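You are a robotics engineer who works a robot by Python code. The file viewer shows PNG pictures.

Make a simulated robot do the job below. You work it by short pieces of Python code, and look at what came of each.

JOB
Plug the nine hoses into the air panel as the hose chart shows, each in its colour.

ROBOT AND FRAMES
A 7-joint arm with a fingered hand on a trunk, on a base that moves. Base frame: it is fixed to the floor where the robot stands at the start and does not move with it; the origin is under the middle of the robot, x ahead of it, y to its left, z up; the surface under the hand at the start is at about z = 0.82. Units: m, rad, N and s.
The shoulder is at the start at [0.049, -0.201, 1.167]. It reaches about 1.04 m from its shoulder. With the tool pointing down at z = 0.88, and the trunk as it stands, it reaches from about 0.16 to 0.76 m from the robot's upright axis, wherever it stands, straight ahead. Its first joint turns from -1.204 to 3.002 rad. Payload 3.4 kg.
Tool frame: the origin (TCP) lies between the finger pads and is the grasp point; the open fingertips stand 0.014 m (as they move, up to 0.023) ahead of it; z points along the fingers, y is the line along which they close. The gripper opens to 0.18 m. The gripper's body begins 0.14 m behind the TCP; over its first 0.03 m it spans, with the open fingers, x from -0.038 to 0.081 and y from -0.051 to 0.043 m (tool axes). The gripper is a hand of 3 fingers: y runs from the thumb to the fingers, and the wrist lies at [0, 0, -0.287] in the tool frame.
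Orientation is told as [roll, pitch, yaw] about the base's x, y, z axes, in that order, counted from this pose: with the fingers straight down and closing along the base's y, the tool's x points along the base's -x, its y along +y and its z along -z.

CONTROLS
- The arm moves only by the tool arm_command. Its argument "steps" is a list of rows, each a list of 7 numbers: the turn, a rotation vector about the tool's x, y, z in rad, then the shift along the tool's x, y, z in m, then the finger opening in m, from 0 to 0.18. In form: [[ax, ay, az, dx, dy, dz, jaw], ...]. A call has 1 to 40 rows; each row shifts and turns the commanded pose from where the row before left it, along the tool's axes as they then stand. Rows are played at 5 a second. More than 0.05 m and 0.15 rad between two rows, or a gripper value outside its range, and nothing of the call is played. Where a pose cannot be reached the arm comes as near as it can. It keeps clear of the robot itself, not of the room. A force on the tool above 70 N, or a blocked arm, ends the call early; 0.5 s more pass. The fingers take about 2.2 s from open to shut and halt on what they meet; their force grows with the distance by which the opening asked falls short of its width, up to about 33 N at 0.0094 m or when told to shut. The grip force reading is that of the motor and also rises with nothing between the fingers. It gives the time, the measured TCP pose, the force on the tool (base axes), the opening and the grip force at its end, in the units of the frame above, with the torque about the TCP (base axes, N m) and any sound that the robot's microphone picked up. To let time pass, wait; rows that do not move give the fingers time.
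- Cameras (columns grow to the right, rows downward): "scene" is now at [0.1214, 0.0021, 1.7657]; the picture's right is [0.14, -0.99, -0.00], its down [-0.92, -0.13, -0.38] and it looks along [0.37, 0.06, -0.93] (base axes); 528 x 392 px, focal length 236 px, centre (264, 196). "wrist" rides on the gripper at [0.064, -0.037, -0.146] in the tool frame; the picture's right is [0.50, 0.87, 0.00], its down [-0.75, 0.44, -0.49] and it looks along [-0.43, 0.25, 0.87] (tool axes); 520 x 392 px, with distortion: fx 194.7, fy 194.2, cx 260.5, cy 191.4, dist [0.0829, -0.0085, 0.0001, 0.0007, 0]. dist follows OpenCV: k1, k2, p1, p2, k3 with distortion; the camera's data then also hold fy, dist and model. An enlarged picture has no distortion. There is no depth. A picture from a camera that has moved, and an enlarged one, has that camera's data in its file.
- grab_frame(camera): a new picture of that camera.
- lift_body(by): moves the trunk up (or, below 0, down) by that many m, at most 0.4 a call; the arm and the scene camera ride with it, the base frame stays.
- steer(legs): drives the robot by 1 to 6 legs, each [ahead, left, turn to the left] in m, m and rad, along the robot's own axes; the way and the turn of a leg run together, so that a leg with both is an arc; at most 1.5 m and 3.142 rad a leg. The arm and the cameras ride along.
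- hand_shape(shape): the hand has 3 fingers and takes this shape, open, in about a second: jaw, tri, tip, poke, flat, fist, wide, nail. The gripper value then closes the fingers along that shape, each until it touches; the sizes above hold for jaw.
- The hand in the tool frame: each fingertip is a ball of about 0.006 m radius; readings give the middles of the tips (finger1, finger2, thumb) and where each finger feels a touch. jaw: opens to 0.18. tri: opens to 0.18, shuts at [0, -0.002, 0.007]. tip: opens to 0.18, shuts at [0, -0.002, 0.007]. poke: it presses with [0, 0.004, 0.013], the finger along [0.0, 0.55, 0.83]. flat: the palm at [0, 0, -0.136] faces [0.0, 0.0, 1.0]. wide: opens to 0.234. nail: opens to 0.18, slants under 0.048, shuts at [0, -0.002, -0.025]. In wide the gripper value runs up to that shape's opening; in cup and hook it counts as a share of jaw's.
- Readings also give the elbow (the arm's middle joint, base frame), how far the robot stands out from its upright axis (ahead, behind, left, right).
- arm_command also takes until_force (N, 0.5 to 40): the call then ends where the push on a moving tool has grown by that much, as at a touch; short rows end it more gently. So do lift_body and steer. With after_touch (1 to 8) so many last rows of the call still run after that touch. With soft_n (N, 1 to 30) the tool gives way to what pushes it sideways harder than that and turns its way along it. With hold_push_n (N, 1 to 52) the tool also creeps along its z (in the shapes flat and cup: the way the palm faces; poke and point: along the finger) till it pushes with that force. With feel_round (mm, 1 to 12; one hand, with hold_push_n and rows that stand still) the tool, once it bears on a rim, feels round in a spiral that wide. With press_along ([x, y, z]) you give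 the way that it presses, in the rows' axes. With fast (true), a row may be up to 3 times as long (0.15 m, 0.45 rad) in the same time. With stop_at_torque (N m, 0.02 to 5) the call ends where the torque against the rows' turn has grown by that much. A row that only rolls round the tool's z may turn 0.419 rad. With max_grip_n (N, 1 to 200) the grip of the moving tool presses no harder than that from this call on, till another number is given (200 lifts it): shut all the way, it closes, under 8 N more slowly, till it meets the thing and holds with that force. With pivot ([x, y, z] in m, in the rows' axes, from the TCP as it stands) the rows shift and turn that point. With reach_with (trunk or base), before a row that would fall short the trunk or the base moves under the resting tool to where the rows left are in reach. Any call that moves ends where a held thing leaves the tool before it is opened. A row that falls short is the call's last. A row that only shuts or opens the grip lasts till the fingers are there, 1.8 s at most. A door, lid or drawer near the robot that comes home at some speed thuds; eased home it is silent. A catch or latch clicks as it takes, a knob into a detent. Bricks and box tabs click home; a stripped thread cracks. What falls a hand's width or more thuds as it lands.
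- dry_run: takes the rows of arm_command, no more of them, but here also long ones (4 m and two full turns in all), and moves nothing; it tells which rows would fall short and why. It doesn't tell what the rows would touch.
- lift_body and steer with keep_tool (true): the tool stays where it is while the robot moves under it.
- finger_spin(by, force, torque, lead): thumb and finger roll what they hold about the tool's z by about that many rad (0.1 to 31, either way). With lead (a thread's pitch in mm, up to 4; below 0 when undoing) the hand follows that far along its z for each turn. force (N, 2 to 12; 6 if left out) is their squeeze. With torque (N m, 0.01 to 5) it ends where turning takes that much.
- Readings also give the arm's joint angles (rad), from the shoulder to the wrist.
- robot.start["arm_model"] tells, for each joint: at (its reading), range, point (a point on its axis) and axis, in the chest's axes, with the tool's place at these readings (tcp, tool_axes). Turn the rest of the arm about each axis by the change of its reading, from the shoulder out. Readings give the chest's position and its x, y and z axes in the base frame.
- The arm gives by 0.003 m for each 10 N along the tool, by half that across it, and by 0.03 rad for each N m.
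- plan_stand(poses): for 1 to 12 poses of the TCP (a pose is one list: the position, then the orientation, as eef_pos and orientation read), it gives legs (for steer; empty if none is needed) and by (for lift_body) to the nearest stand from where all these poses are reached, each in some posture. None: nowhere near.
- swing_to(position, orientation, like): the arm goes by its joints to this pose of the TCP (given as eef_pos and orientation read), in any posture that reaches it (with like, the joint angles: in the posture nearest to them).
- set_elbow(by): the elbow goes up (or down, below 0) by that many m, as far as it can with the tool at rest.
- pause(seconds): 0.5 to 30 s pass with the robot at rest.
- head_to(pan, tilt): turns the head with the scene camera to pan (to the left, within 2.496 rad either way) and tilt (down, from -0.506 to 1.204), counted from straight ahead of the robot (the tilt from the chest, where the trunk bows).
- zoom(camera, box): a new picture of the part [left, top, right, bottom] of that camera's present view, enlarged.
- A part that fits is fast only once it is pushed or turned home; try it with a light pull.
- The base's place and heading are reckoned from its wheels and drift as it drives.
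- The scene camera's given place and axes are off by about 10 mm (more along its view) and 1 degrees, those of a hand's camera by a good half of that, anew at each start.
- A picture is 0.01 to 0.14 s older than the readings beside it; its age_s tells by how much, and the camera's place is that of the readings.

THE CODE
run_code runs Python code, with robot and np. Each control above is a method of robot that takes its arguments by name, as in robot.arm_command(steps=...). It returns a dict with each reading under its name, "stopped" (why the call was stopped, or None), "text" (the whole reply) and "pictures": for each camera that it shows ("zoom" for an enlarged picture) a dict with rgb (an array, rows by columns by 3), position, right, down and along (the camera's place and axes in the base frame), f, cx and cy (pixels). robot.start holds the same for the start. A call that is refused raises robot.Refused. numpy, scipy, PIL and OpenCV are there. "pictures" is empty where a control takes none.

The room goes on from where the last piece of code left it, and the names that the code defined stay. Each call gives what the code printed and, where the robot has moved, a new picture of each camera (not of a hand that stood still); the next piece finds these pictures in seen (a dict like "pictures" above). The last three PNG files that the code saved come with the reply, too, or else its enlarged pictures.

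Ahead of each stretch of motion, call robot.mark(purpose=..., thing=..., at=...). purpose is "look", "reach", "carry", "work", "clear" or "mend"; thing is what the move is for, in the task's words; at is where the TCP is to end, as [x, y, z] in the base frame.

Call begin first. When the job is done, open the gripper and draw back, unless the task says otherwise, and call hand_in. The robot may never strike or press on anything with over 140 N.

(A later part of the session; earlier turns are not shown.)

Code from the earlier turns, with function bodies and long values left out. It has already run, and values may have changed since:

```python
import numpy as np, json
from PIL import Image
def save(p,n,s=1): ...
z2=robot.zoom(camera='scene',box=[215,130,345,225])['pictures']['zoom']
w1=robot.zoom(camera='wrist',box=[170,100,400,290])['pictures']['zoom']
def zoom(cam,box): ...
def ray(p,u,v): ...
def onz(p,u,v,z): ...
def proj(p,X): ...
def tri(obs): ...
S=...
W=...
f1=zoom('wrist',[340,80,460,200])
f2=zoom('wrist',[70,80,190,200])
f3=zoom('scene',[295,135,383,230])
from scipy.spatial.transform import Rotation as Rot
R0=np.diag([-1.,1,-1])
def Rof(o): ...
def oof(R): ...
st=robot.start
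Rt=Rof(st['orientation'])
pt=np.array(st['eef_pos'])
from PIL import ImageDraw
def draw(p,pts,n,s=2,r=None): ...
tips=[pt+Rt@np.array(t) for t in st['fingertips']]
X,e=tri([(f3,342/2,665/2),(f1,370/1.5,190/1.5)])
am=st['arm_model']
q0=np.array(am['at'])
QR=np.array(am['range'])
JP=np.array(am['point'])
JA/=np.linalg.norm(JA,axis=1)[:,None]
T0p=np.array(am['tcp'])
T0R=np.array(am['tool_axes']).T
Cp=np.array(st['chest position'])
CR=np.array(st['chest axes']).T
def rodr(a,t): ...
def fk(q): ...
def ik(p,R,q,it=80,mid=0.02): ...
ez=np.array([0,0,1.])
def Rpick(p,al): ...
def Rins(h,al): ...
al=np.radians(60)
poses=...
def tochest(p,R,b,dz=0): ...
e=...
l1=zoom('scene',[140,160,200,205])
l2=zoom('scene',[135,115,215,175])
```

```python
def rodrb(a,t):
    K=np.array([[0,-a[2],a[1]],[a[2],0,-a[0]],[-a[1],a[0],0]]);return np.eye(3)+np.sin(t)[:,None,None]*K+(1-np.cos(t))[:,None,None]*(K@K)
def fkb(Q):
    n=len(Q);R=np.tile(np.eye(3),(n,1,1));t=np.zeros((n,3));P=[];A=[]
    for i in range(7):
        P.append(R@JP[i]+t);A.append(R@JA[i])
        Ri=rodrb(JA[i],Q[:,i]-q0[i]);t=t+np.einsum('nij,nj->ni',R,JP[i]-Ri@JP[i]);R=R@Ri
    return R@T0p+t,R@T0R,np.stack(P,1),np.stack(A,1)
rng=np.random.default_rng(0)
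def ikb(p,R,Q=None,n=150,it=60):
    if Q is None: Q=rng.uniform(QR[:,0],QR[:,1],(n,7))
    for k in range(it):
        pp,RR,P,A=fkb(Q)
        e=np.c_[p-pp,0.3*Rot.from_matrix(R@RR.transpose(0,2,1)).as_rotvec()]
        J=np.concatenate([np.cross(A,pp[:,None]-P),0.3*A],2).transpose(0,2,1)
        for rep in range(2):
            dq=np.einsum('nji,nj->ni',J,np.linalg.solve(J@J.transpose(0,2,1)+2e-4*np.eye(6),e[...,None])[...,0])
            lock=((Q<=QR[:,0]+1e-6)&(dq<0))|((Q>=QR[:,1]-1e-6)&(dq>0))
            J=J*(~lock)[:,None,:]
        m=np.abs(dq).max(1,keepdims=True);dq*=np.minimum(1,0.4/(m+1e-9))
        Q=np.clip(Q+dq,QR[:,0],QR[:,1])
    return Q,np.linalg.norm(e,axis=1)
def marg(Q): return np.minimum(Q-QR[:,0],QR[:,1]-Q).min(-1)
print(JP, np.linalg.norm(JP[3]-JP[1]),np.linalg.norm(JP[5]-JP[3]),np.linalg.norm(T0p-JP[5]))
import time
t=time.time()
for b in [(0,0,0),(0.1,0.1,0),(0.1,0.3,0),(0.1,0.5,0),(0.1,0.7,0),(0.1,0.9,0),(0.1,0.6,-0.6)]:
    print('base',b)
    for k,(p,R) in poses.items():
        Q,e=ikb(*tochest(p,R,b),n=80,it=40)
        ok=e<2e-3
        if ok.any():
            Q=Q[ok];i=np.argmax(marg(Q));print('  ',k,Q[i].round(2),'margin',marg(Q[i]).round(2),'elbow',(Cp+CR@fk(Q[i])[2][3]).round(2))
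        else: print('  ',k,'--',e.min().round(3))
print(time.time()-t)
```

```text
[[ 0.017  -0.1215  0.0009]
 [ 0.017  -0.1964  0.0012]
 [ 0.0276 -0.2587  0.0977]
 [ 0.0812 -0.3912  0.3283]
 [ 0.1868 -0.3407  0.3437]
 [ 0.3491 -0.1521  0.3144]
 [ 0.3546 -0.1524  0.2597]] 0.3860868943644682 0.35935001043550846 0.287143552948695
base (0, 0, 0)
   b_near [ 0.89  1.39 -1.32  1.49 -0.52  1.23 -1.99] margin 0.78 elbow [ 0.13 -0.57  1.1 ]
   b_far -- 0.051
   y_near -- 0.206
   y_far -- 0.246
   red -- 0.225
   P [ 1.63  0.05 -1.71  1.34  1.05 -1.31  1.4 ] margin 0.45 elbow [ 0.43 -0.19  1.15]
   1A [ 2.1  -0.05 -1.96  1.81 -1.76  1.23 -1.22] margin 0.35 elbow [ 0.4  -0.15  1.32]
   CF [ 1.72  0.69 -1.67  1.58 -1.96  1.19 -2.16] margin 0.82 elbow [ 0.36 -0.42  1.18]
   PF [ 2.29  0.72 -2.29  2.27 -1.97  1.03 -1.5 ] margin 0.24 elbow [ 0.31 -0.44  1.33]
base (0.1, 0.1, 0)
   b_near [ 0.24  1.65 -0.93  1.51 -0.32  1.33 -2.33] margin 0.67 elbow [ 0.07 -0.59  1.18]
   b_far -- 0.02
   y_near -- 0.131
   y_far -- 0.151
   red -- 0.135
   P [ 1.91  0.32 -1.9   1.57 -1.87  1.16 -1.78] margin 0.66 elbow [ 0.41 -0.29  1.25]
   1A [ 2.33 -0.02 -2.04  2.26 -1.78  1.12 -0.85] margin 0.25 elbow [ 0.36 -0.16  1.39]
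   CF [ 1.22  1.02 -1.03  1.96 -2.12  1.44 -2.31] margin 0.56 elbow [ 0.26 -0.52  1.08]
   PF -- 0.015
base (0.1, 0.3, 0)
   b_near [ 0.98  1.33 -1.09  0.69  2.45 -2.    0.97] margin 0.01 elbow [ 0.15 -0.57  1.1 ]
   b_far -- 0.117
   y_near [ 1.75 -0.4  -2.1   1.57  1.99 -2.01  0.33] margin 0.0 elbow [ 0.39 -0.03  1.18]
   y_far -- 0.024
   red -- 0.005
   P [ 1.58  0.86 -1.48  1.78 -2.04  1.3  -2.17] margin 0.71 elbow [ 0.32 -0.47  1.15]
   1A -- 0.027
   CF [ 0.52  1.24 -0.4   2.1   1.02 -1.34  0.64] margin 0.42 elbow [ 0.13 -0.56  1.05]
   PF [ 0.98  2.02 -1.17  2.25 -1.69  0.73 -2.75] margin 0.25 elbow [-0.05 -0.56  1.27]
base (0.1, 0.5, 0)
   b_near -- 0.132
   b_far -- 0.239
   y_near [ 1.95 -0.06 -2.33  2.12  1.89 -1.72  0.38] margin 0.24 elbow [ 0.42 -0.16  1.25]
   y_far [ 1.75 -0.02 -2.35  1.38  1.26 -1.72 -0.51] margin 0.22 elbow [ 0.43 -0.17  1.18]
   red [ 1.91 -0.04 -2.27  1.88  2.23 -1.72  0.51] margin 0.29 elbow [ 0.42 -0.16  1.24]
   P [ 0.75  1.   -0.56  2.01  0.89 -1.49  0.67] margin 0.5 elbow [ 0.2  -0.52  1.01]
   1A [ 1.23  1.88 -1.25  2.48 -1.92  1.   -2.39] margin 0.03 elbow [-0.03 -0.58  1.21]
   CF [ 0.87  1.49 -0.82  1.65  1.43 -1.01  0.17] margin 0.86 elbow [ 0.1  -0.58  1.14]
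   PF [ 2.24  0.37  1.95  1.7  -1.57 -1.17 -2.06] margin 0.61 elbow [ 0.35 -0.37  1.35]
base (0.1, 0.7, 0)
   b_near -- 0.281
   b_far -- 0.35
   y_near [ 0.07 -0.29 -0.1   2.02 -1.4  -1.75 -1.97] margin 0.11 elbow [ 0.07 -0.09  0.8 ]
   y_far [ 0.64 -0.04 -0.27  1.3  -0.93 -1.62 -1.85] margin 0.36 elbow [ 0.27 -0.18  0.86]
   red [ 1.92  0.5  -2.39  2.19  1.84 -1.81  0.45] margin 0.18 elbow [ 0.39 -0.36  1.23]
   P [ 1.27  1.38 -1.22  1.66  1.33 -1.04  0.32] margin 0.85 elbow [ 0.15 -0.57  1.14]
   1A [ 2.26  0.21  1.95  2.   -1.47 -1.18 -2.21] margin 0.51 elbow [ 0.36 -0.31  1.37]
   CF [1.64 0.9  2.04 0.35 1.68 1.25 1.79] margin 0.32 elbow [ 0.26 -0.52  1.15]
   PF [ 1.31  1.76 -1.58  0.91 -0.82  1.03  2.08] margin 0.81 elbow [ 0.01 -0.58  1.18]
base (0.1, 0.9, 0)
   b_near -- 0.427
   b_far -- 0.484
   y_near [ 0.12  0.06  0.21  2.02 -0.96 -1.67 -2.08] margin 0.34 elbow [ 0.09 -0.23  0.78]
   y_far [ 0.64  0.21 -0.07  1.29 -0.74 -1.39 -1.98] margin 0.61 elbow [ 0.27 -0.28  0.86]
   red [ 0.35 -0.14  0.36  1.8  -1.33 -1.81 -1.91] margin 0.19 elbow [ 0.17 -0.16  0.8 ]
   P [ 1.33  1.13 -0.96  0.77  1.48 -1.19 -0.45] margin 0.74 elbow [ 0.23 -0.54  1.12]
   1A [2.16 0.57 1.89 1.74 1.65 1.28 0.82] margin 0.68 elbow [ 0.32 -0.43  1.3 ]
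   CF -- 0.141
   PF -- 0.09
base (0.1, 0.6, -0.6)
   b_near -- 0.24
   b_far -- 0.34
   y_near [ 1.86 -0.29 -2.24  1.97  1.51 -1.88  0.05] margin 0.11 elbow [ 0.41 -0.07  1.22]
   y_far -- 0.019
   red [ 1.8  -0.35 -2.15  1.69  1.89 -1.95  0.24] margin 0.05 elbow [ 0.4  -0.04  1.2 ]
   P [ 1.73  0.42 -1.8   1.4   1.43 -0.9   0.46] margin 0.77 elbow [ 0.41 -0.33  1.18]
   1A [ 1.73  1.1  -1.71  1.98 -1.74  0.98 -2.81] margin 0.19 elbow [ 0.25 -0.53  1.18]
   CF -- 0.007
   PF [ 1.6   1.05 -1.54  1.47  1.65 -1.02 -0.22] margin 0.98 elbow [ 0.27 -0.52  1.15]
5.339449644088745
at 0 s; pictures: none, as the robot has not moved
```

```python
def best(p,R,b,n=50,dz=0,fam=True):
    Q=rng.uniform(QR[:,0],QR[:,1],(n,7)); Q[:,0]=rng.uniform(0,2.3,n);Q[:,2]=rng.uniform(-2.4,0,n);Q[:,1]=rng.uniform(0,2,n)
    Q,e=ikb(*tochest(p,R,b,dz),Q=Q,it=30)
    ok=e<2e-3
    if not ok.any(): return -e.min(),None
    Q=Q[ok];i=np.argmax(marg(Q));return marg(Q[i]),Q[i]
al=np.radians(55)
PB={'b_near':([0.46,-0.29,0.83],Rpick([0,1],al)),'b_far':([0.78,-0.27,0.83],Rpick([0,1],al)),
'4A':([0.69,0.157,0.885],Rins([1,0],al)),'1A':([0.48,0.15,0.885],Rins([1,0],al)),'4Ad':([0.69,0.157,0.885],Rins([1,-1],al)),'1Ad':([0.48,0.15,0.885],Rins([1,-1],al)),'1Ay':([0.48,0.15,0.885],Rins([0,-1],al)),'CR':([0.70,0,0.885],Rins([1,0],al)),'PR':([0.5,-0.01,0.885],Rins([1,0],al)),'SF':([0.57,-0.14,0.885],Rins([1,0],al))}
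print(list(PB))
for b in [(0.05,-0.1,0),(0.1,-0.1,0),(0.1,0,0),(0.1,-0.1,0.4),(0.1,0,0.4),(0.05,0,0.4),(0.05,0.1,0.4),(0.05,0.1,0.8),(0.05,0,0.8),(0.05,-0.1,0.8)]:
    print(b,[round(float(best(p,R,b)[0]),2) for p,R in PB.values()])
PY={'y_near':([0.48,0.33,0.83],Rpick([0,-1],al)),'y_mid':([0.58,0.28,0.83],Rpick([0,-1],al)),'y_far':([0.8,0.35,0.83],Rpick([0.4,-1],al)),'red':([0.44,0.37,0.83],Rpick([-0.5,-1],al)),
'P':([0.76,0.13,0.885],Rins([1,0],al)),'1B':([0.48,0.1,0.885],Rins([1,0],al)),'1By':([0.48,0.1,0.885],Rins([0,1],al)),'CF':([0.71,-0.13,0.885],Rins([1,0],al)),'PF':([0.5,-0.14,0.885],Rins([1,0],al))}
print(list(PY))
for b in [(0.1,0.5,0),(0.1,0.6,0),(0.05,0.6,0),(0.1,0.7,0),(0.1,0.5,0.4),(0.05,0.5,0.4),(0.05,0.6,0.3),(0.1,0.7,-0.4),(0.05,0.45,0.8)]:
    print(b,[round(float(best(p,R,b)[0]),2) for p,R in PY.values()])
sc=st['pictures']['scene']
for u,v,z in [(240,266,0.08),(290,275,0.08),(195,237,0),(342,252,0),(133,204,0.82),(415,234,0.82),(171,96,0.82),(235,63,1.1),(235,133,0.82)]:
    print((u,v),onz(sc,u,v,z).round(3))
```

```text
['b_near', 'b_far', '4A', '1A', '4Ad', '1Ad', '1Ay', 'CR', 'PR', 'SF']
(0.05, -0.1, 0) [0.68, 0.59, 0.23, 0.17, -0.06, -0.02, -0.05, 0.61, 0.44, 0.34]
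(0.1, -0.1, 0) [0.58, 0.75, 0.25, 0.12, -0.05, -0.03, -0.05, 0.6, 0.35, 0.21]
(0.1, 0, 0) [0.7, 0.53, 0.49, 0.28, 0.15, 0.09, 0.05, 0.39, 0.11, 0.08]
(0.1, -0.1, 0.4) [0.4, 0.88, 0.59, 0.34, 0.33, 0.09, 0.14, 0.53, 0.16, -0.01]
(0.1, 0, 0.4) [0.44, 0.68, 0.51, 0.31, 0.28, 0.35, 0.35, 0.36, -0.02, -0.04]
(0.05, 0, 0.4) [0.52, 0.55, 0.57, 0.35, 0.4, 0.4, 0.31, 0.5, -0.0, 0.0]
(0.05, 0.1, 0.4) [0.54, -0.02, 0.48, 0.1, 0.38, 0.42, 0.29, 0.39, -0.05, 0.03]
(0.05, 0.1, 0.8) [0.37, -0.01, 0.3, -0.03, 0.29, 0.14, 0.24, 0.21, -0.09, -0.01]
(0.05, 0, 0.8) [0.49, 0.56, 0.49, 0.13, 0.25, 0.36, 0.29, 0.26, -0.06, -0.04]
(0.05, -0.1, 0.8) [0.45, 0.71, 0.53, 0.42, 0.38, 0.37, 0.28, 0.4, 0.0, -0.03]
['y_near', 'y_mid', 'y_far', 'red', 'P', '1B', '1By', 'CF', 'PF']
(0.1, 0.5, 0) [0.27, 0.21, 0.25, 0.33, 0.46, 0.1, 0.78, 0.8, 0.48]
(0.1, 0.6, 0) [0.17, 0.18, 0.3, 0.27, 0.59, 0.34, 0.68, 1.09, 0.6]
(0.05, 0.6, 0) [0.2, 0.13, 0.4, 0.23, 0.75, 0.43, 0.52, 1.09, 0.69]
(0.1, 0.7, 0) [0.16, 0.17, 0.29, 0.07, 0.79, 0.39, 0.55, 0.63, 0.77]
(0.1, 0.5, 0.4) [0.1, 0.14, 0.23, 0.25, 0.56, 0.07, 0.29, 0.46, 0.46]
(0.05, 0.5, 0.4) [0.09, 0.13, 0.3, 0.19, 0.47, 0.05, 0.4, 0.65, 0.29]
(0.05, 0.6, 0.3) [0.09, 0.12, 0.33, 0.09, 0.59, 0.12, 0.57, 0.79, 0.44]
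(0.1, 0.7, -0.4) [0.21, 0.26, 0.38, 0.08, 0.94, 0.48, 0.39, -0.03, 0.97]
(0.05, 0.45, 0.8) [0.07, 0.22, 0.33, 0.19, 0.28, 0.1, 0.4, 0.6, 0.4]
(240, 266) [0.261 0.196 0.08 ]
(290, 275) [ 0.252 -0.15   0.08 ]
(195, 237) [0.427 0.58  0.   ]
(342, 252) [ 0.473 -0.518  0.   ]
(133, 204) [0.385 0.61  0.82 ]
(415, 234) [ 0.424 -0.567  0.82 ]
(171, 96) [0.991 0.623 0.82 ]
(235, 63) [0.933 0.238 1.1  ]
(235, 133) [0.808 0.248 0.82 ]
at 0 s; pictures: none, as the robot has not moved
```

```python
h=[1,-0.8]
PB={'b_near':([0.46,-0.29,0.835],Rpick([0,1],al)),'b_far':([0.78,-0.27,0.835],Rpick([0,1],al)),
'4A':([0.69,0.157,0.885],Rins(h,al)),'1A':([0.48,0.15,0.885],Rins(h,al)),'CR':([0.70,0,0.885],Rins(h,al)),'PR':([0.5,-0.01,0.885],Rins(h,al)),'SF':([0.57,-0.14,0.885],Rins(h,al))}
print(list(PB))
for b in [(0,0,0),(0.05,0,0.3),(0.05,-0.05,0.3),(0.05,-0.05,0.5),(0.0,-0.05,0.5),(0.0,0,0.5),(0.1,0,0.3),(0.1,-0.05,0.3),(0,-0.1,0.7)]:
    print(b,[round(float(best(p,R,b)[0]),2) for p,R in PB.values()])
b=(0.05,-0.03,0.4)
for k,(p,R) in PB.items():
    Q,e=ikb(*tochest(p,R,b),n=300,it=50);Q=Q[e<2e-3];m=marg(Q);o=np.argsort(-m);seen_=set()
    for i in o:
        key=(Q[i,2]>0.5,Q[i,5]>0,int(np.sign(Q[i,4])))
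        if key not in seen_ and m[i]>0.05:
            seen_.add(key);print(k,Q[i].round(2),m[i].round(2),(Cp+CR@fk(Q[i])[2][3]).round(2))
```

```text
['b_near', 'b_far', '4A', '1A', 'CR', 'PR', 'SF']
(0, 0, 0) [0.84, -0.05, 0.15, 0.16, 0.51, 0.48, 0.5]
(0.05, 0, 0.3) [0.64, 0.5, 0.46, 0.3, 0.47, 0.26, 0.27]
(0.05, -0.05, 0.3) [0.58, 0.63, 0.37, 0.27, 0.46, 0.39, 0.26]
(0.05, -0.05, 0.5) [0.44, 0.68, 0.44, 0.31, 0.42, 0.37, 0.22]
(0.0, -0.05, 0.5) [0.53, 0.53, 0.43, 0.42, 0.41, 0.33, 0.27]
(0.0, 0, 0.5) [0.51, 0.31, 0.43, 0.42, 0.39, 0.34, 0.27]
(0.1, 0, 0.3) [0.54, 0.66, 0.46, 0.11, 0.36, 0.28, 0.14]
(0.1, -0.05, 0.3) [0.48, 0.75, 0.29, 0.21, 0.43, 0.41, 0.23]
(0, -0.1, 0.7) [0.49, 0.71, 0.37, 0.28, 0.42, 0.24, 0.16]
b_near [ 0.84  2.03 -1.78  1.94 -0.13  0.93 -2.45] 0.54 [-0.05 -0.56  1.27]
b_near [ 0.62  2.03 -1.66  1.97  0.01  0.91 -2.58] 0.42 [-0.03 -0.56  1.29]
b_near [-0.74  0.72  0.88  1.78 -1.16  1.59 -1.61] 0.41 [-0.14 -0.47  0.97]
b_near [ 1.84  2.2  -1.97  2.11  2.33 -1.19  1.63] 0.36 [-0.15 -0.53  1.12]
b_near [-0.79  0.71  1.05  2.14  2.06 -1.56  1.87] 0.36 [-0.15 -0.47  0.98]
b_near [ 2.02  0.56  2.21  1.78 -1.93 -1.67 -0.11] 0.34 [ 0.35 -0.43  1.26]
b_near [-0.4   2.22 -0.86  1.85 -2.5  -1.12  0.3 ] 0.34 [ 0.17 -0.52  1.35]
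b_near [2.01 0.52 2.06 2.14 1.14 1.68 2.66] 0.32 [ 0.35 -0.42  1.26]
b_far [ 1.35  1.26 -1.87  0.81 -0.22  1.38 -2.05] 0.63 [ 0.19 -0.56  1.11]
b_far [ 0.89  1.23 -0.75  1.04  2.29 -1.44  1.59] 0.56 [ 0.17 -0.56  1.08]
b_far [ 1.73  0.59  2.35  0.65 -1.57 -1.8   0.84] 0.2 [ 0.36 -0.43  1.16]
b_far [ 1.81  0.59  2.38  1.1   1.4   1.75 -2.71] 0.19 [ 0.35 -0.43  1.19]
b_far [ 1.68  1.22 -2.44  0.88  0.05  1.34 -2.17] 0.13 [ 0.2  -0.56  1.14]
4A [ 1.96  0.15 -2.13  1.65  1.47 -1.55  2.53] 0.44 [ 0.42 -0.23  1.26]
4A [ 1.98  0.1  -2.15  1.24 -1.61  1.5  -0.99] 0.42 [ 0.42 -0.21  1.27]
1A [ 2.05 -0.02 -2.05  1.7  -1.5   1.61 -0.46] 0.38 [ 0.41 -0.17  1.3 ]
1A [ 2.42 -0.24 -2.27  2.09  1.92 -1.15  2.94] 0.06 [ 0.33 -0.08  1.4 ]
CR [ 2.01  0.52 -2.11  1.65 -1.81  1.54 -0.96] 0.46 [ 0.38 -0.37  1.27]
CR [ 2.04  0.54 -2.21  2.04  1.3  -1.53  2.55] 0.35 [ 0.37 -0.38  1.28]
PR [ 2.12  0.35 -2.13  2.14 -1.64  1.59 -0.39] 0.38 [ 0.39 -0.31  1.31]
SF [ 2.24  0.8  -2.31  2.26 -1.86  1.56 -0.68] 0.25 [ 0.3  -0.46  1.3 ]
SF [-0.93  2.33  0.86  2.26 -1.87  1.58 -0.68] 0.22 [ 0.3  -0.46  1.3 ]
at 0 s; pictures: none, as the robot has not moved
```

```python
import cv2
SK={k:tri([(z2,S[k][0]/2,S[k][1]/2),(w1,W[k][0]/2,W[k][1]/2)])[0] for k in S}
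def frame(cam): return robot.grab_frame(camera=cam)['pictures'][cam]
def snap(cam,X,full=None,mag=6):
    full=full or frame(cam)
    u=proj(full,X);H,Wd=full['rgb'].shape[:2];w=Wd/mag/2;hh=H/mag/2
    if not(0<u[0]<Wd and 0<u[1]<H): return None
    cu=np.clip(u[0],w,Wd-w);cv=np.clip(u[1],hh,H-hh)
    return zoom(cam,[cu-w,cv-hh,cu+w,cv+hh])
def hole(p,u,tol):
    # dark blob ringed by lighter brass, near pixel u
    g=p['rgb'].astype(np.float32)[...,0]
    dep=p.get('dep',0.6);r=0.003*p['f']/dep
    g1=cv2.GaussianBlur(g,(0,0),r*0.45);g2=cv2.GaussianBlur(g,(0,0),r*1.3)
    resp=(g2-g1)
    yy,xx=np.mgrid[:g.shape[0],:g.shape[1]]
    resp[(xx-u[0])**2+(yy-u[1])**2>tol**2]=-1e3
    v0,u0=np.unravel_index(resp.argmax(),resp.shape)
    gs=cv2.GaussianBlur(g,(0,0),0.7)
    d=np.hypot(xx-u0,yy-v0);lo=np.percentile(gs[d<r*0.6],30);hi=np.percentile(gs[(d>r*1.0)&(d<r*2.0)],50)
    m=((gs<(lo+hi)/2)&(d<r*1.8)).astype(np.uint8);n,lab=cv2.connectedComponents(m)
    if lab[v0,u0]==0: return None
    mm=lab==lab[v0,u0]
    return np.array([xx[mm].mean()+0.5,yy[mm].mean()+0.5]),dict(lo=lo,hi=hi,rad=np.sqrt(mm.sum()/np.pi)*dep/p['f'])
def sheet(items,n,cell=110,cols=9,half=40):
    rows=(len(items)+cols-1)//cols;im=Image.new('RGB',(cols*cell,rows*cell));d=ImageDraw.Draw(im)
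    for i,(k,p,u) in enumerate(items):
        c=Image.fromarray(p['rgb']).transform((cell,cell),Image.EXTENT,(u[0]-half,u[1]-half,u[0]+half,u[1]+half),Image.BICUBIC)
        x,y=(i%cols)*cell,(i//cols)*cell;im.paste(c,(x,y));d.text((x+2,y+2),k,fill=(0,255,0));d.point([(x+cell//2+a,y+cell//2) for a in(-1,0,1)]+[(x+cell//2,y+cell//2+a) for a in(-1,1)],fill=(255,0,255))
    im.save(n)
OBS=[];items=[]
for cam,zp,D in(('scene',z2,S),('wrist',w1,W)):
    full=frame(cam)
    for k in S:
        X=onz(zp,D[k][0]/2,D[k][1]/2,0.865)
        p=snap(cam,X,full);p['dep']=(X-p['position'])@p['along']
        r=hole(p,proj(p,X),6)
        if r is None: print(k,'none');continue
        u,inf=r;items.append((k,p,u))
        OBS.append(dict(cam=cam,k=k,stand=0,view=0,pos=p['position'],ax=np.c_[p['right'],p['down'],p['along']],xy=np.array([(u[0]-p['cx'])/p['f'],(u[1]-p['cy'])/p['f']])))
        print(cam,k,{a:round(float(b),4) for a,b in inf.items()})
sheet(items,'a.png')
```

```text
scene P {'lo': 19.7003, 'hi': 78.9622, 'rad': 0.0034}
scene 4A {'lo': 20.6607, 'hi': 78.0636, 'rad': 0.0035}
scene 4B {'lo': 19.6727, 'hi': 74.752, 'rad': 0.0036}
scene 3A {'lo': 20.2083, 'hi': 75.0703, 'rad': 0.0035}
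scene 3B {'lo': 20.0063, 'hi': 74.8859, 'rad': 0.0035}
scene 2A {'lo': 19.6376, 'hi': 74.6909, 'rad': 0.0035}
scene 2B {'lo': 20.0499, 'hi': 75.9313, 'rad': 0.0036}
scene 1A {'lo': 18.2841, 'hi': 73.1097, 'rad': 0.0036}
scene 1B {'lo': 18.9724, 'hi': 72.3121, 'rad': 0.0036}
scene REG {'lo': 19.7459, 'hi': 75.5033, 'rad': 0.0035}
scene CR {'lo': 19.5592, 'hi': 74.0349, 'rad': 0.0036}
scene CF {'lo': 19.8308, 'hi': 73.261, 'rad': 0.0035}
scene LR {'lo': 19.7004, 'hi': 72.4445, 'rad': 0.0036}
scene LF {'lo': 19.9546, 'hi': 71.7102, 'rad': 0.0036}
scene SR {'lo': 19.7071, 'hi': 72.1325, 'rad': 0.0036}
scene SF {'lo': 18.8455, 'hi': 67.8422, 'rad': 0.0036}
scene PR {'lo': 18.4767, 'hi': 71.5709, 'rad': 0.0036}
scene PF {'lo': 17.7517, 'hi': 64.1847, 'rad': 0.0037}
wrist P {'lo': 18.6933, 'hi': 74.8614, 'rad': 0.0033}
wrist 4A {'lo': 16.8935, 'hi': 68.3434, 'rad': 0.0033}
wrist 4B {'lo': 16.9895, 'hi': 64.0478, 'rad': 0.0034}
wrist 3A {'lo': 19.4083, 'hi': 70.9033, 'rad': 0.0034}
wrist 3B {'lo': 19.1161, 'hi': 73.9925, 'rad': 0.0035}
wrist 2A {'lo': 21.9254, 'hi': 77.1502, 'rad': 0.0035}
wrist 2B {'lo': 19.6759, 'hi': 71.6093, 'rad': 0.0036}
wrist 1A {'lo': 17.3256, 'hi': 74.4191, 'rad': 0.0037}
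wrist 1B {'lo': 15.4577, 'hi': 70.162, 'rad': 0.0037}
wrist REG {'lo': 19.9249, 'hi': 81.4071, 'rad': 0.0035}
wrist CR {'lo': 16.8493, 'hi': 68.2249, 'rad': 0.0036}
wrist CF {'lo': 16.1651, 'hi': 67.959, 'rad': 0.0036}
wrist LR {'lo': 20.2551, 'hi': 71.9626, 'rad': 0.0036}
wrist LF {'lo': 17.8715, 'hi': 66.2426, 'rad': 0.0037}
wrist SR {'lo': 17.478, 'hi': 67.5827, 'rad': 0.0037}
wrist SF {'lo': 16.1281, 'hi': 60.4756, 'rad': 0.0039}
wrist PR {'lo': 17.2267, 'hi': 74.2706, 'rad': 0.0038}
wrist PF {'lo': 13.4141, 'hi': 60.9937, 'rad': 0.004}
at 0 s; pictures: a.png
```

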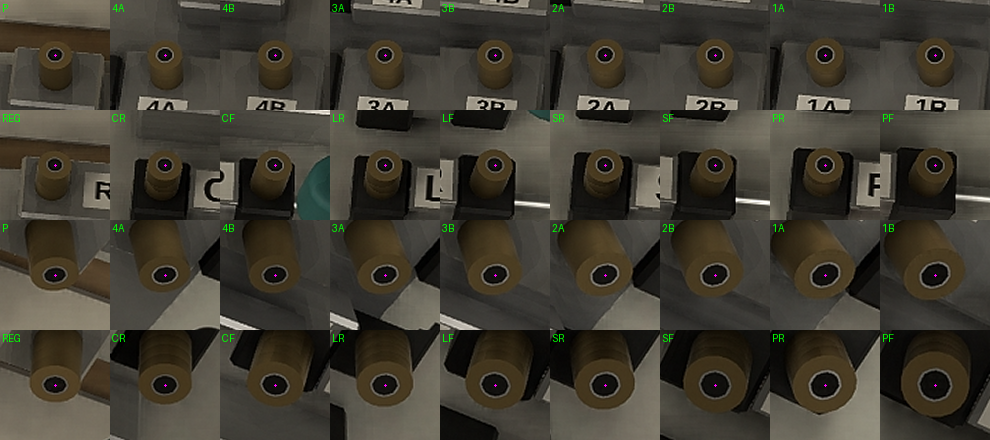

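```python
def show(r,keys=('stopped','clock','eef_pos','orientation','contact_force','wrist_torque','gripper_width','grasp_force','fingertips','joint angles')):
    for k in keys:
        if k in r: print(k,':',r[k])
    extra=[l for l in r['text'].split('\n') if l.split(':')[0] not in st and l.strip()]
    if extra: print('EXTRA',extra)
for o in OBS: o['pose']=(pt,Rt)
robot.mark(purpose='reach',thing='blue hose',at=[0.46,-0.36,0.93])
r=robot.steer(legs=[[0.025,-0.045,0.4]]);print(r['text'])
r=robot.head_to(pan=-0.4,tilt=1.05);print(r['text']);last=r
```

```text
clock: 2.0
eef_pos: [0.4781, -0.0256, 1.1574]
orientation: [0.003, 0.002, 0.403]
contact_force: [0.0, 0.1, 0.5]
wrist_torque: [0.03, -0.03, -0.02]
gripper_width: 0.1798
grasp_force: 0.0
shape: jaw
fingertips: [[0.0825, 0.0479, 0.0077], [-0.0829, 0.0484, 0.007], [-0.0001, -0.0952, 0.007]]
joint angles: [-0.113, 2.566, 0.504, 1.887, -0.616, 1.388, 2.171]
elbow: [0.3228, -0.3428, 1.4844]
trunk travel left (down, up): [-0.275, 0.267]
robot x, y, heading: [0.0347, -0.0412, 0.407]
stands out: [0.506, 0.284, 0.268, 0.487]
chest position: [0.0653, -0.0298, 1.1678]
chest axes: [[0.915, 0.3912, -0.0981], [-0.3928, 0.9196, 0.0039], [0.0918, 0.035, 0.9952]]
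head pan, tilt: [0.145, 1.183]
clock: 3.4
eef_pos: [0.4783, -0.0259, 1.1573]
orientation: [0.003, 0.002, 0.403]
contact_force: [-0.8, -0.5, -0.1]
wrist_torque: [0.0, 0.02, 0.01]
gripper_width: 0.1798
grasp_force: 0.0
shape: jaw
fingertips: [[0.0825, 0.0479, 0.0077], [-0.0829, 0.0484, 0.007], [-0.0001, -0.0952, 0.007]]
joint angles: [-0.112, 2.566, 0.504, 1.887, -0.616, 1.388, 2.171]
elbow: [0.3246, -0.3501, 1.4851]
trunk travel left (down, up): [-0.275, 0.267]
robot x, y, heading: [0.0347, -0.0413, 0.407]
stands out: [0.506, 0.284, 0.268, 0.487]
chest position: [0.0653, -0.0299, 1.1678]
chest axes: [[0.9151, 0.3912, -0.0982], [-0.3927, 0.9196, 0.0039], [0.0918, 0.035, 0.9952]]
head pan, tilt: [-0.4, 1.052]
at 3 s; pictures: scene, wrist
```

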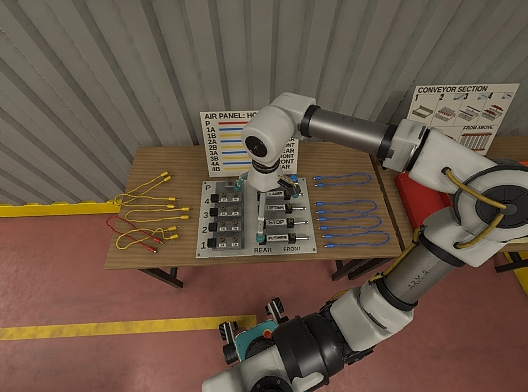

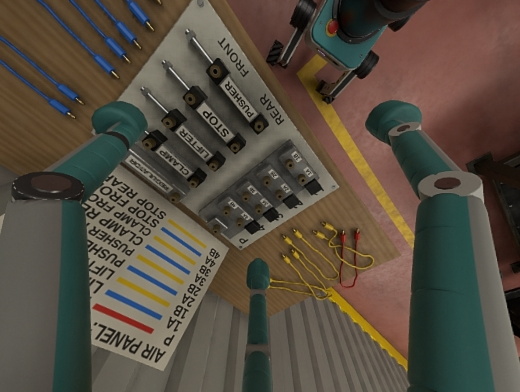

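```python
def ortho(p,X,half,res,z=None):
    n=int(2*half/res);g=(np.arange(n)-(n-1)/2)*res
    gx,gy=np.meshgrid(-g,-g,indexing='ij')  # row: -x, col: -y (as seen from the robot)
    P=np.stack([X[0]+gx,X[1]+gy,np.full_like(gx,X[2] if z is None else z)],-1)
    u=proj(p,P.reshape(-1,3)).reshape(n,n,2).astype(np.float32)-0.5
    return cv2.remap(p['rgb'],u[...,0],u[...,1],cv2.INTER_CUBIC),P
def findhole(p,X,tol=0.015):
    res=0.00025;im,P=ortho(p,X,tol+0.009,res);im=im.astype(np.float32)
    n=int(0.008/res);yy,xx=np.mgrid[-n:n+1,-n:n+1];rr=np.hypot(xx,yy)*res
    T=np.zeros((2*n+1,2*n+1,3),np.float32);T[:]=(85,62,30);T[rr<0.0046]=(90,85,78);T[rr<0.0036]=(19,18,16)
    T=cv2.GaussianBlur(T,(0,0),1.5)
    F=lambda a:np.stack([a[...,0],a[...,2],1.5*(a[...,0]-a[...,2])],-1).astype(np.float32)
    M=cv2.matchTemplate(F(im),F(T),cv2.TM_CCOEFF_NORMED)
    i,j=np.unravel_index(M.argmax(),M.shape);sc_=M[i,j];di=dj=0
    if 0<i<M.shape[0]-1 and 0<j<M.shape[1]-1:
        di=0.5*(M[i-1,j]-M[i+1,j])/(M[i-1,j]-2*M[i,j]+M[i+1,j]);dj=0.5*(M[i,j-1]-M[i,j+1])/(M[i,j-1]-2*M[i,j]+M[i,j+1])
    return P[i+n,j+n]+np.array([-di*res,-dj*res,0]),float(sc_)
CAL={'wrist':np.zeros(6),'scene':np.zeros(6)}
def fix(p,cam):
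    p=dict(p);A=np.c_[p['right'],p['down'],p['along']];c=CAL[cam]
    p['raw']=(p['position'],A)
    p['position']=p['position']+A@c[:3];A=A@Rot.from_rotvec(c[3:]).as_matrix()
    p['right'],p['down'],p['along']=A.T;return p
VIEW=[0];STAND=[1];DONE=set()
def observe(cams=('wrist','scene'),keys=None,tol=0.015,thr=0.8,name='a.png',add=True,verbose=True):
    VIEW[0]+=1;items=[];out={}
    for cam in cams:
        full=fix(frame(cam),cam)
        for k in (keys or SK):
            if k in DONE: continue
            X=SK[k]
            if (X-full['position'])@full['along']<0.03: continue
            dd=X-full['position'];dist=np.linalg.norm(dd)
            if -dd[2]/dist<0.2: continue
            p=snap(cam,X,full,mag=6 if dist>0.22 else 4)
            if p is None: continue
            p=fix(p,cam);Y,s=findhole(p,X,tol);u=proj(p,Y)
            if s>thr:
                items.append((k+' %.2f'%s,p,u));out[cam,k]=Y
                if add: OBS.append(dict(cam=cam,k=k,stand=STAND[0],view=VIEW[0],pos=p['raw'][0],ax=p['raw'][1],xy=np.array([(u[0]-p['cx'])/p['f'],(u[1]-p['cy'])/p['f']])))
                if verbose: print(cam,k,((Y-X)[:2]*1000).round(1),round(s,2),end=' | ')
    if items and name: sheet(items,name)
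    print();return out
for k in SK: SK[k]=onz(z2,S[k][0]/2,S[k][1]/2,0.865)
o=observe(tol=0.022,thr=0.7)
bz1=zoom('scene',[305,195,393,260]);bz2=zoom('scene',[300,160,388,225])
save(bz1,'b.png',2);save(bz2,'c.png',2)
```

```text
wrist P [6.5 4.2] 0.79 | wrist 4A [3.4 3.9] 0.76 | wrist 4B [4.1 2.4] 0.76 | wrist 3A [0.5 2.9] 0.76 | wrist 3B [2.1 1.3] 0.75 | wrist 2A [-1.5  1.8] 0.75 | wrist 2B [-0.7  0.5] 0.74 | wrist 1A [-4.   1.6] 0.77 | wrist 1B [-3.4 -0.5] 0.76 | wrist REG [10.1 -1.2] 0.83 | wrist CR [ 6.6 -1.5] 0.78 | wrist CF [ 7.5 -6.9] 0.78 | wrist LR [ 3.5 -2.7] 0.75 | wrist LF [ 5.6 -7.6] 0.75 | wrist SR [ 1.1 -3.5] 0.71 | wrist SF [ 3.1 -8.2] 0.72 | wrist PR [-1.8 -4.1] 0.72 | wrist PF [ 0.1 -8.4] 0.74 | scene P [-0.4  4.5] 0.85 | scene 4A [-0.6  3.8] 0.8 | scene 4B [-0.4  4. ] 0.79 | scene 3A [-0.9  3.4] 0.79 | scene 3B [0.2 3.5] 0.8 | scene 2A [-0.5  2.9] 0.78 | scene 2B [-0.1  3.2] 0.78 | scene 1A [-0.8  3.2] 0.75 | scene 1B [-0.6  2.7] 0.76 | scene LF [1.4 3.1] 0.79 | scene SF [1.5 2.6] 0.77 | scene PF [1.  2.7] 0.74 |
at 3 s; pictures: a.png, b.png, c.png
```

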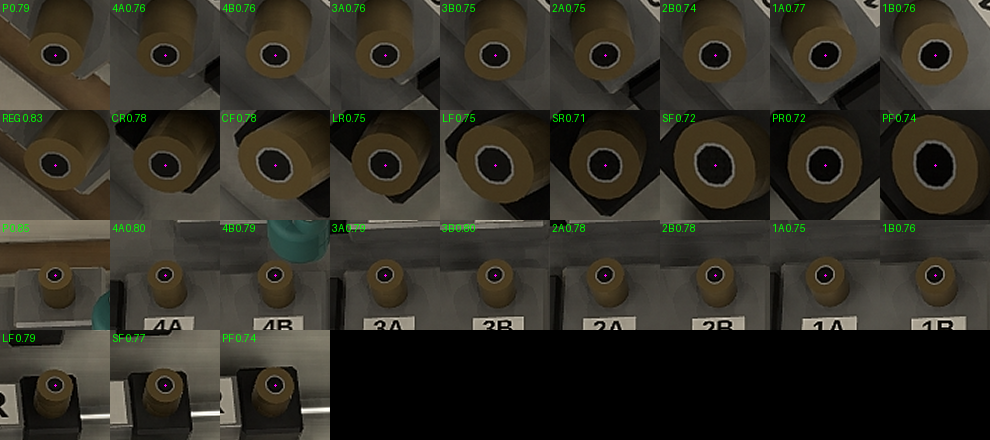

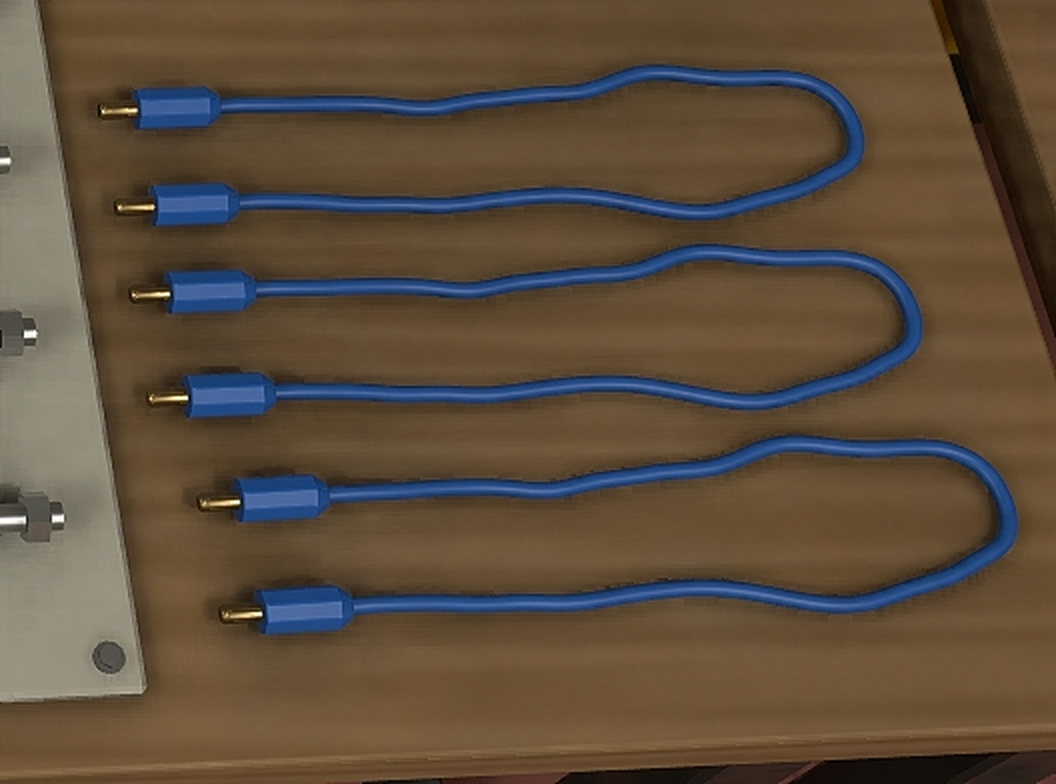

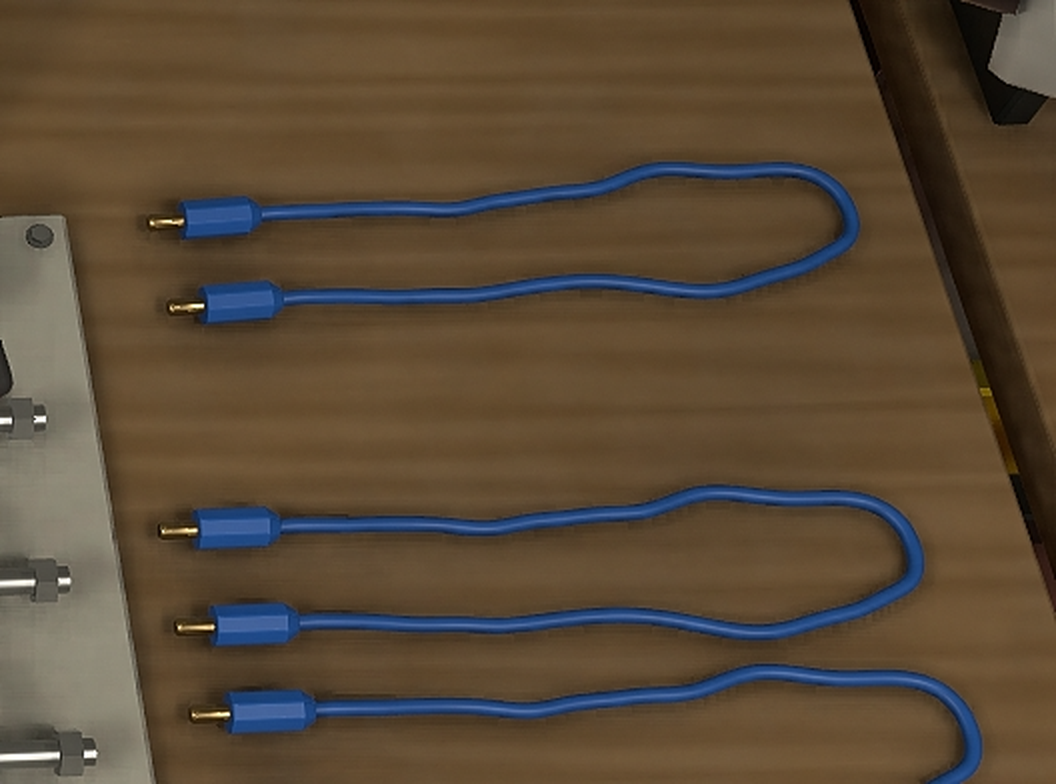

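```python
from scipy.optimize import least_squares
KS=list(S);STO={}
def ba(ref=None,verbose=True):
    ref=STAND[0] if ref is None else ref
    stands=sorted({o['stand'] for o in OBS}-{ref});views=sorted({(o['view'],o['cam']) for o in OBS})
    ki=np.array([KS.index(o['k']) for o in OBS]);ci=np.array([o['cam']=='scene' for o in OBS]).astype(int)
    si=np.array([stands.index(o['stand'])+1 if o['stand']!=ref else 0 for o in OBS]);vi=np.array([views.index((o['view'],o['cam'])) for o in OBS])
    pos=np.array([o['pos'] for o in OBS]);ax=np.array([o['ax'] for o in OBS]);xy=np.array([o['xy'] for o in OBS])
    grp=np.array([0 if k[0] in '1234' else 1 if k=='P' else 2 if k=='REG' else 3 for k in KS])
    ns,nv=len(stands),len(views)
    def unpack(x): return x[:12].reshape(2,6),np.c_[x[12:48].reshape(18,2),x[48:52][grp]],np.vstack([np.zeros(3),x[52:52+3*ns].reshape(ns,3)]),x[52+3*ns:].reshape(nv,6)
    def res(x,full=False):
        c,P,so,vo=unpack(x);X=P[ki];s=so[si]
        X=Rot.from_rotvec(s[:,2:3]*ez).apply(X-[0.6,0,0])+[0.6,0,0]+np.c_[s[:,:2],np.zeros(len(s))]
        cc=c[ci]+vo[vi]
        d=np.einsum('nij,ni->nj',ax,X-pos)-cc[:,:3];d=Rot.from_rotvec(cc[:,3:]).inv().apply(d)
        e=(d[:,:2]/d[:,2:]-xy)
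        if full: return e*d[:,2:]
        sg=np.array([0.0002]*3+[0.0006]*3)
        return np.r_[(e/0.0004).ravel(),c[0,:3]/0.005,c[0,3:]/0.01,c[1,:3]/0.01,c[1,3:]/0.017,(so[1:]/[0.02,0.02,0.03]).ravel(),(vo/sg).ravel()]
    x0=np.r_[CAL['wrist'],CAL['scene'],np.array([SK[k][:2] for k in KS]).ravel(),[SK['1A'][2],SK['P'][2],SK['REG'][2],SK['PR'][2]],np.zeros(3*ns+6*nv)]
    r=least_squares(res,x0,loss='soft_l1',x_scale=0.001)
    c,P,so,vo=unpack(r.x);CAL['wrist'],CAL['scene']=c
    for k,X in zip(KS,P): SK[k]=X
    e=res(r.x,True);cov=np.linalg.inv(r.jac.T@r.jac);sd=np.sqrt(np.diag(cov))
    print('rms mm',(np.sqrt((e**2).mean())*1000).round(3),'max',(np.abs(e).max()*1000).round(2),'cal',(c*1000).round(1),'sd wrist',(sd[:6]*1000).round(1),'stands',(so[1:]*1000).round(1),'sd sock',(sd[[26,27,48]]*1000).round(2))
    if verbose: print({k:SK[k].round(4).tolist() for k in KS})
    return vo
vo=ba()
bz1=fix(bz1,'scene');bz2=fix(bz2,'scene')
for a,b_ in [((219,613),(353,607)),((196,503),(329,497))]:
    print(onz(bz1,a[0]/2,a[1]/2,0.828).round(4),onz(bz1,b_[0]/2,b_[1]/2,0.828).round(4))
```

```text
rms mm 0.04 max 0.12 cal [[ 1.6 -1.2  0.8  4.8  2.4  4.8]
 [ 0.5 -0.6 -4.9 -1.4  9.6 -4.9]] sd wrist [3.9 3.8 4.6 2.1 4.8 6.9] stands [[ 0.9 -3.  -4.8]] sd sock [5.63 5.13 8.64]
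{'P': [0.7457, 0.1268, 0.8846], '4A': [0.6787, 0.1483, 0.8849], '4B': [0.6813, 0.0981, 0.8849], '3A': [0.6105, 0.1448, 0.8849], '3B': [0.613, 0.0946, 0.8849], '2A': [0.5421, 0.1413, 0.8849], '2B': [0.5447, 0.0912, 0.8849], '1A': [0.4739, 0.1378, 0.8849], '1B': [0.4765, 0.0877, 0.8849], 'REG': [0.7563, -0.0108, 0.8851], 'CR': [0.6869, -0.0123, 0.885], 'CF': [0.693, -0.1327, 0.885], 'LR': [0.6186, -0.0157, 0.885], 'LF': [0.6247, -0.1362, 0.885], 'SR': [0.5503, -0.0192, 0.885], 'SF': [0.5563, -0.1396, 0.885], 'PR': [0.482, -0.0227, 0.885], 'PF': [0.4881, -0.143, 0.885]}
[ 0.4643 -0.2738  0.828 ] [ 0.4667 -0.3204  0.828 ]
[ 0.5039 -0.2704  0.828 ] [ 0.5064 -0.3176  0.828 ]
at 3 s; pictures: none, as the robot has not moved
```

```python
from scipy.interpolate import PchipInterpolator
from scipy.spatial.transform import Slerp
def pose(r=None):
    r=r or last;return np.array(r['eef_pos']),Rof(r['orientation'])
def rowsfrom(ps,Rs,js):
    rows=[]
    for i in range(1,len(ps)):
        rows.append([*Rot.from_matrix(Rs[i-1].T@Rs[i]).as_rotvec(),*(Rs[i-1].T@(ps[i]-ps[i-1])),float(js[i])])
    return [[float(a) for a in r] for r in rows]
JAW=[0.18]
def plan(wps,v=0.04,w=0.13,start=None):
    p0,R0_=start or pose()
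    P=[p0]+[np.array(a[0],float) for a in wps];Rs=[R0_]
    for a in wps: Rs.append(Rs[-1] if a[1] is None else a[1])
    J=[JAW[0]]
    for a in wps: J.append(J[-1] if len(a)<3 or a[2] is None else a[2])
    T=[0]
    for i in range(1,len(P)):
        vv=wps[i-1][3] if len(wps[i-1])>3 else v
        T.append(T[-1]+max(np.linalg.norm(P[i]-P[i-1])/vv,Rot.from_matrix(Rs[i-1].T@Rs[i]).magnitude()/w,abs(J[i]-J[i-1])/0.016,0.3))
    n=max(1,int(np.ceil(T[-1])))
    while True:
        t=np.linspace(0,T[-1],n+1)
        ps=PchipInterpolator(T,np.array(P))(t);rs=Slerp(T,Rot.from_matrix(np.array(Rs)))(t).as_matrix();js=np.interp(t,T,J)
        rows=rowsfrom(ps,rs,js);a=np.array(rows)
        if np.linalg.norm(a[:,:3],axis=1).max()<0.148 and np.linalg.norm(a[:,3:6],axis=1).max()<0.049: return rows
        n+=1
def cmd(rows,**kw):
    global last
    for i in range(0,len(rows),40):
        r=robot.arm_command(steps=rows[i:i+40],**kw);last=r;JAW[0]=rows[i:i+40][-1][6]
        if r['stopped']: break
    return r
def go(wps,v=0.04,w=0.13,check=True,**kw):
    rows=plan(wps,v,w)
    if check:
        d=robot.dry_run(steps=rows[:40])
        if not dryok(d): print('DRY',d['text']);raise RuntimeError('dry run')
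    r=cmd(rows,**kw);p,R=pose()
    Rg=[a[1] for a in wps if a[1] is not None]
    print('went',len(rows),'rows; err mm',((p-wps[-1][0])*1000).round(1),'deg',np.degrees(Rot.from_matrix(Rg[-1]@R.T).as_rotvec()).round(1) if Rg else '', 'F',r['contact_force'],'stop',r['stopped'],'q',r['joint angles'])
    return r
def Rz(a): return rodr(ez,a)
al=np.radians(55)
pdir=np.array([-0.052,1,0]);Rp=Rpick(pdir,al)
p0,Rc=pose()
Rmid=Rz(1.9)@R0;Rmid=rodr(np.array([1.,0,0]),0.4)@Rmid
wps=[([0.47,-0.2,1.08],Rmid,0.09),([0.467,-0.35,0.93],Rp,0.04)]
rows=plan(wps);print(len(rows));d=robot.dry_run(steps=rows);print(d)
```

```text
23
{'stopped': None, 'text': 'every row is in reach\nfingertips at the last pose, as now bent (base frame): [[0.549, -0.367, 0.888], [0.383, -0.376, 0.887], [0.462, -0.289, 1.006]]', 'every row is in reach': '', 'fingertips at the last pose, as now bent (base frame)': [[0.549, -0.367, 0.888], [0.383, -0.376, 0.887], [0.462, -0.289, 1.006]], 'pictures': {}}
at 3 s; pictures: scene, wrist
```

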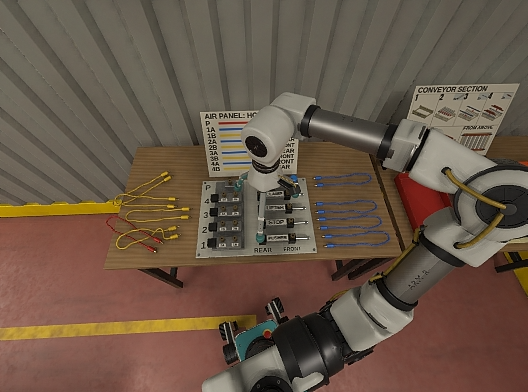

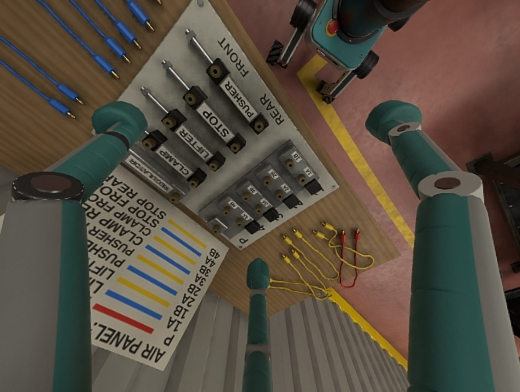

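```python
def dryok(d): return d['text'].startswith('every row is in reach')
robot.mark(purpose='reach',thing='blue hose, first plug',at=[0.467,-0.35,0.93])
r=go(wps);print(r['text'])
```

```text
went 23 rows; err mm [-2.5  0.9  1.3] deg [-0.2 -0.1  0.4] F [-0.5, -0.1, -0.3] stop None q [-0.585, 0.81, 1.084, 1.698, -1.121, 1.89, -1.459]
clock: 9.4
eef_pos: [0.4645, -0.3491, 0.9313]
orientation: [-0.964, -0.001, -3.096]
contact_force: [-0.5, -0.1, -0.3]
wrist_torque: [0.0, -0.05, -0.02]
gripper_width: 0.0404
grasp_force: 0.1
shape: jaw
fingertips: [[0.0229, 0.0134, 0.0072], [-0.0214, 0.0131, 0.0079], [-0.0001, -0.0261, 0.0073]]
joint angles: [-0.585, 0.81, 1.084, 1.698, -1.121, 1.89, -1.459]
elbow: [0.1433, -0.5342, 0.966]
joints allow a turn about the tool's z of: [4.712, -1.571]
trunk travel left (down, up): [-0.275, 0.267]
robot x, y, heading: [0.0347, -0.0413, 0.407]
stands out: [0.315, 0.284, 0.268, 0.775]
chest position: [0.0655, -0.0339, 1.1671]
chest axes: [[0.9151, 0.3914, -0.0971], [-0.3927, 0.9196, 0.0064], [0.0918, 0.0323, 0.9953]]
head pan, tilt: [-0.4, 1.052]
at 9 s; pictures: scene, wrist
```

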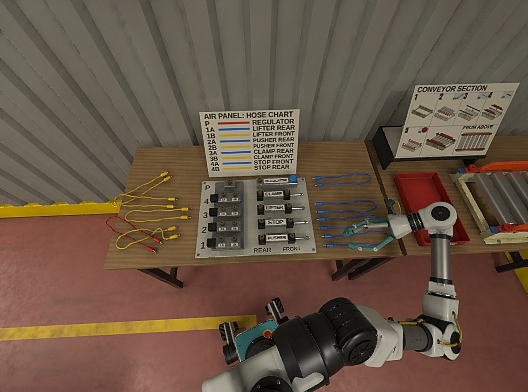

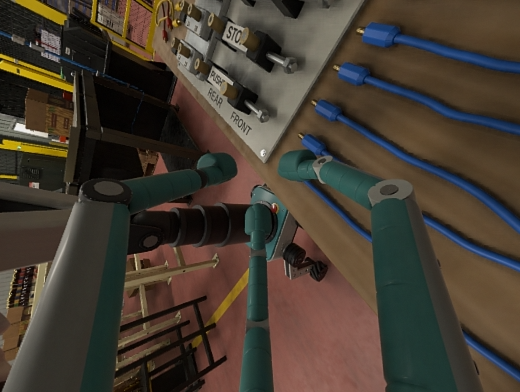

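```python
o=observe(tol=0.012,thr=0.68,name='a.png');vo=ba(verbose=False);print(SK['PR'],SK['4A'])
g1=fix(zoom('scene',[335,205,423,270]),'scene');g2=fix(zoom('wrist',[180,120,360,255]),'wrist')
p,R=pose();tips=[p+R@np.array(t) for t in last['fingertips']]
draw(g1,tips,'b.png',2,0.006);draw(g2,tips,'c.png',2,0.006)
```

```text
wrist 2A [ -2.8 -10.4] 0.73 | wrist 2B [-2.9 -9.8] 0.71 | wrist 1A [-2.1 -9.5] 0.75 | wrist SR [-2.8 -8.6] 0.72 | wrist PR [-2.  -8.3] 0.69 | scene P [-0.1 -0.3] 0.88 | scene 4A [-0.1 -0.1] 0.81 | scene 4B [-0.1 -0.2] 0.82 | scene 3A [-0.  -0.2] 0.78 | scene 3B [-0.1 -0.1] 0.79 | scene 2A [-0.1 -0.2] 0.79 | scene 2B [-0.1 -0.2] 0.79 | scene 1A [-0.2 -0.1] 0.77 | scene 1B [-0.1 -0.2] 0.76 | scene REG [-0.1 -0. ] 0.86 | scene CR [-0.1 -0.1] 0.81 | scene CF [-0.1 -0.1] 0.81 | scene LR [-0.1 -0.1] 0.78 | scene LF [-0.1 -0. ] 0.77 | scene SR [-0.  -0.1] 0.78 | scene SF [-0.1 -0. ] 0.76 | scene PR [-0.2 -0.1] 0.73 | scene PF [-0.2 -0.1] 0.74 | 
rms mm 0.041 max 0.14 cal [[ 1.6 -4.2  3.4  5.3  3.7  3.5]
 [ 1.3  1.4 -1.4 -2.5  9.4 -6.4]] sd wrist [1.3 1.2 2.6 1.4 1.4 2.8] stands [[ 0.4 -2.6 -4.7]] sd sock [0.92 2.   2.54]
[ 0.48063717 -0.02362972  0.88174556] [0.67669944 0.14731048 0.88172429]
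at 9 s; pictures: a.png, b.png, c.png
```

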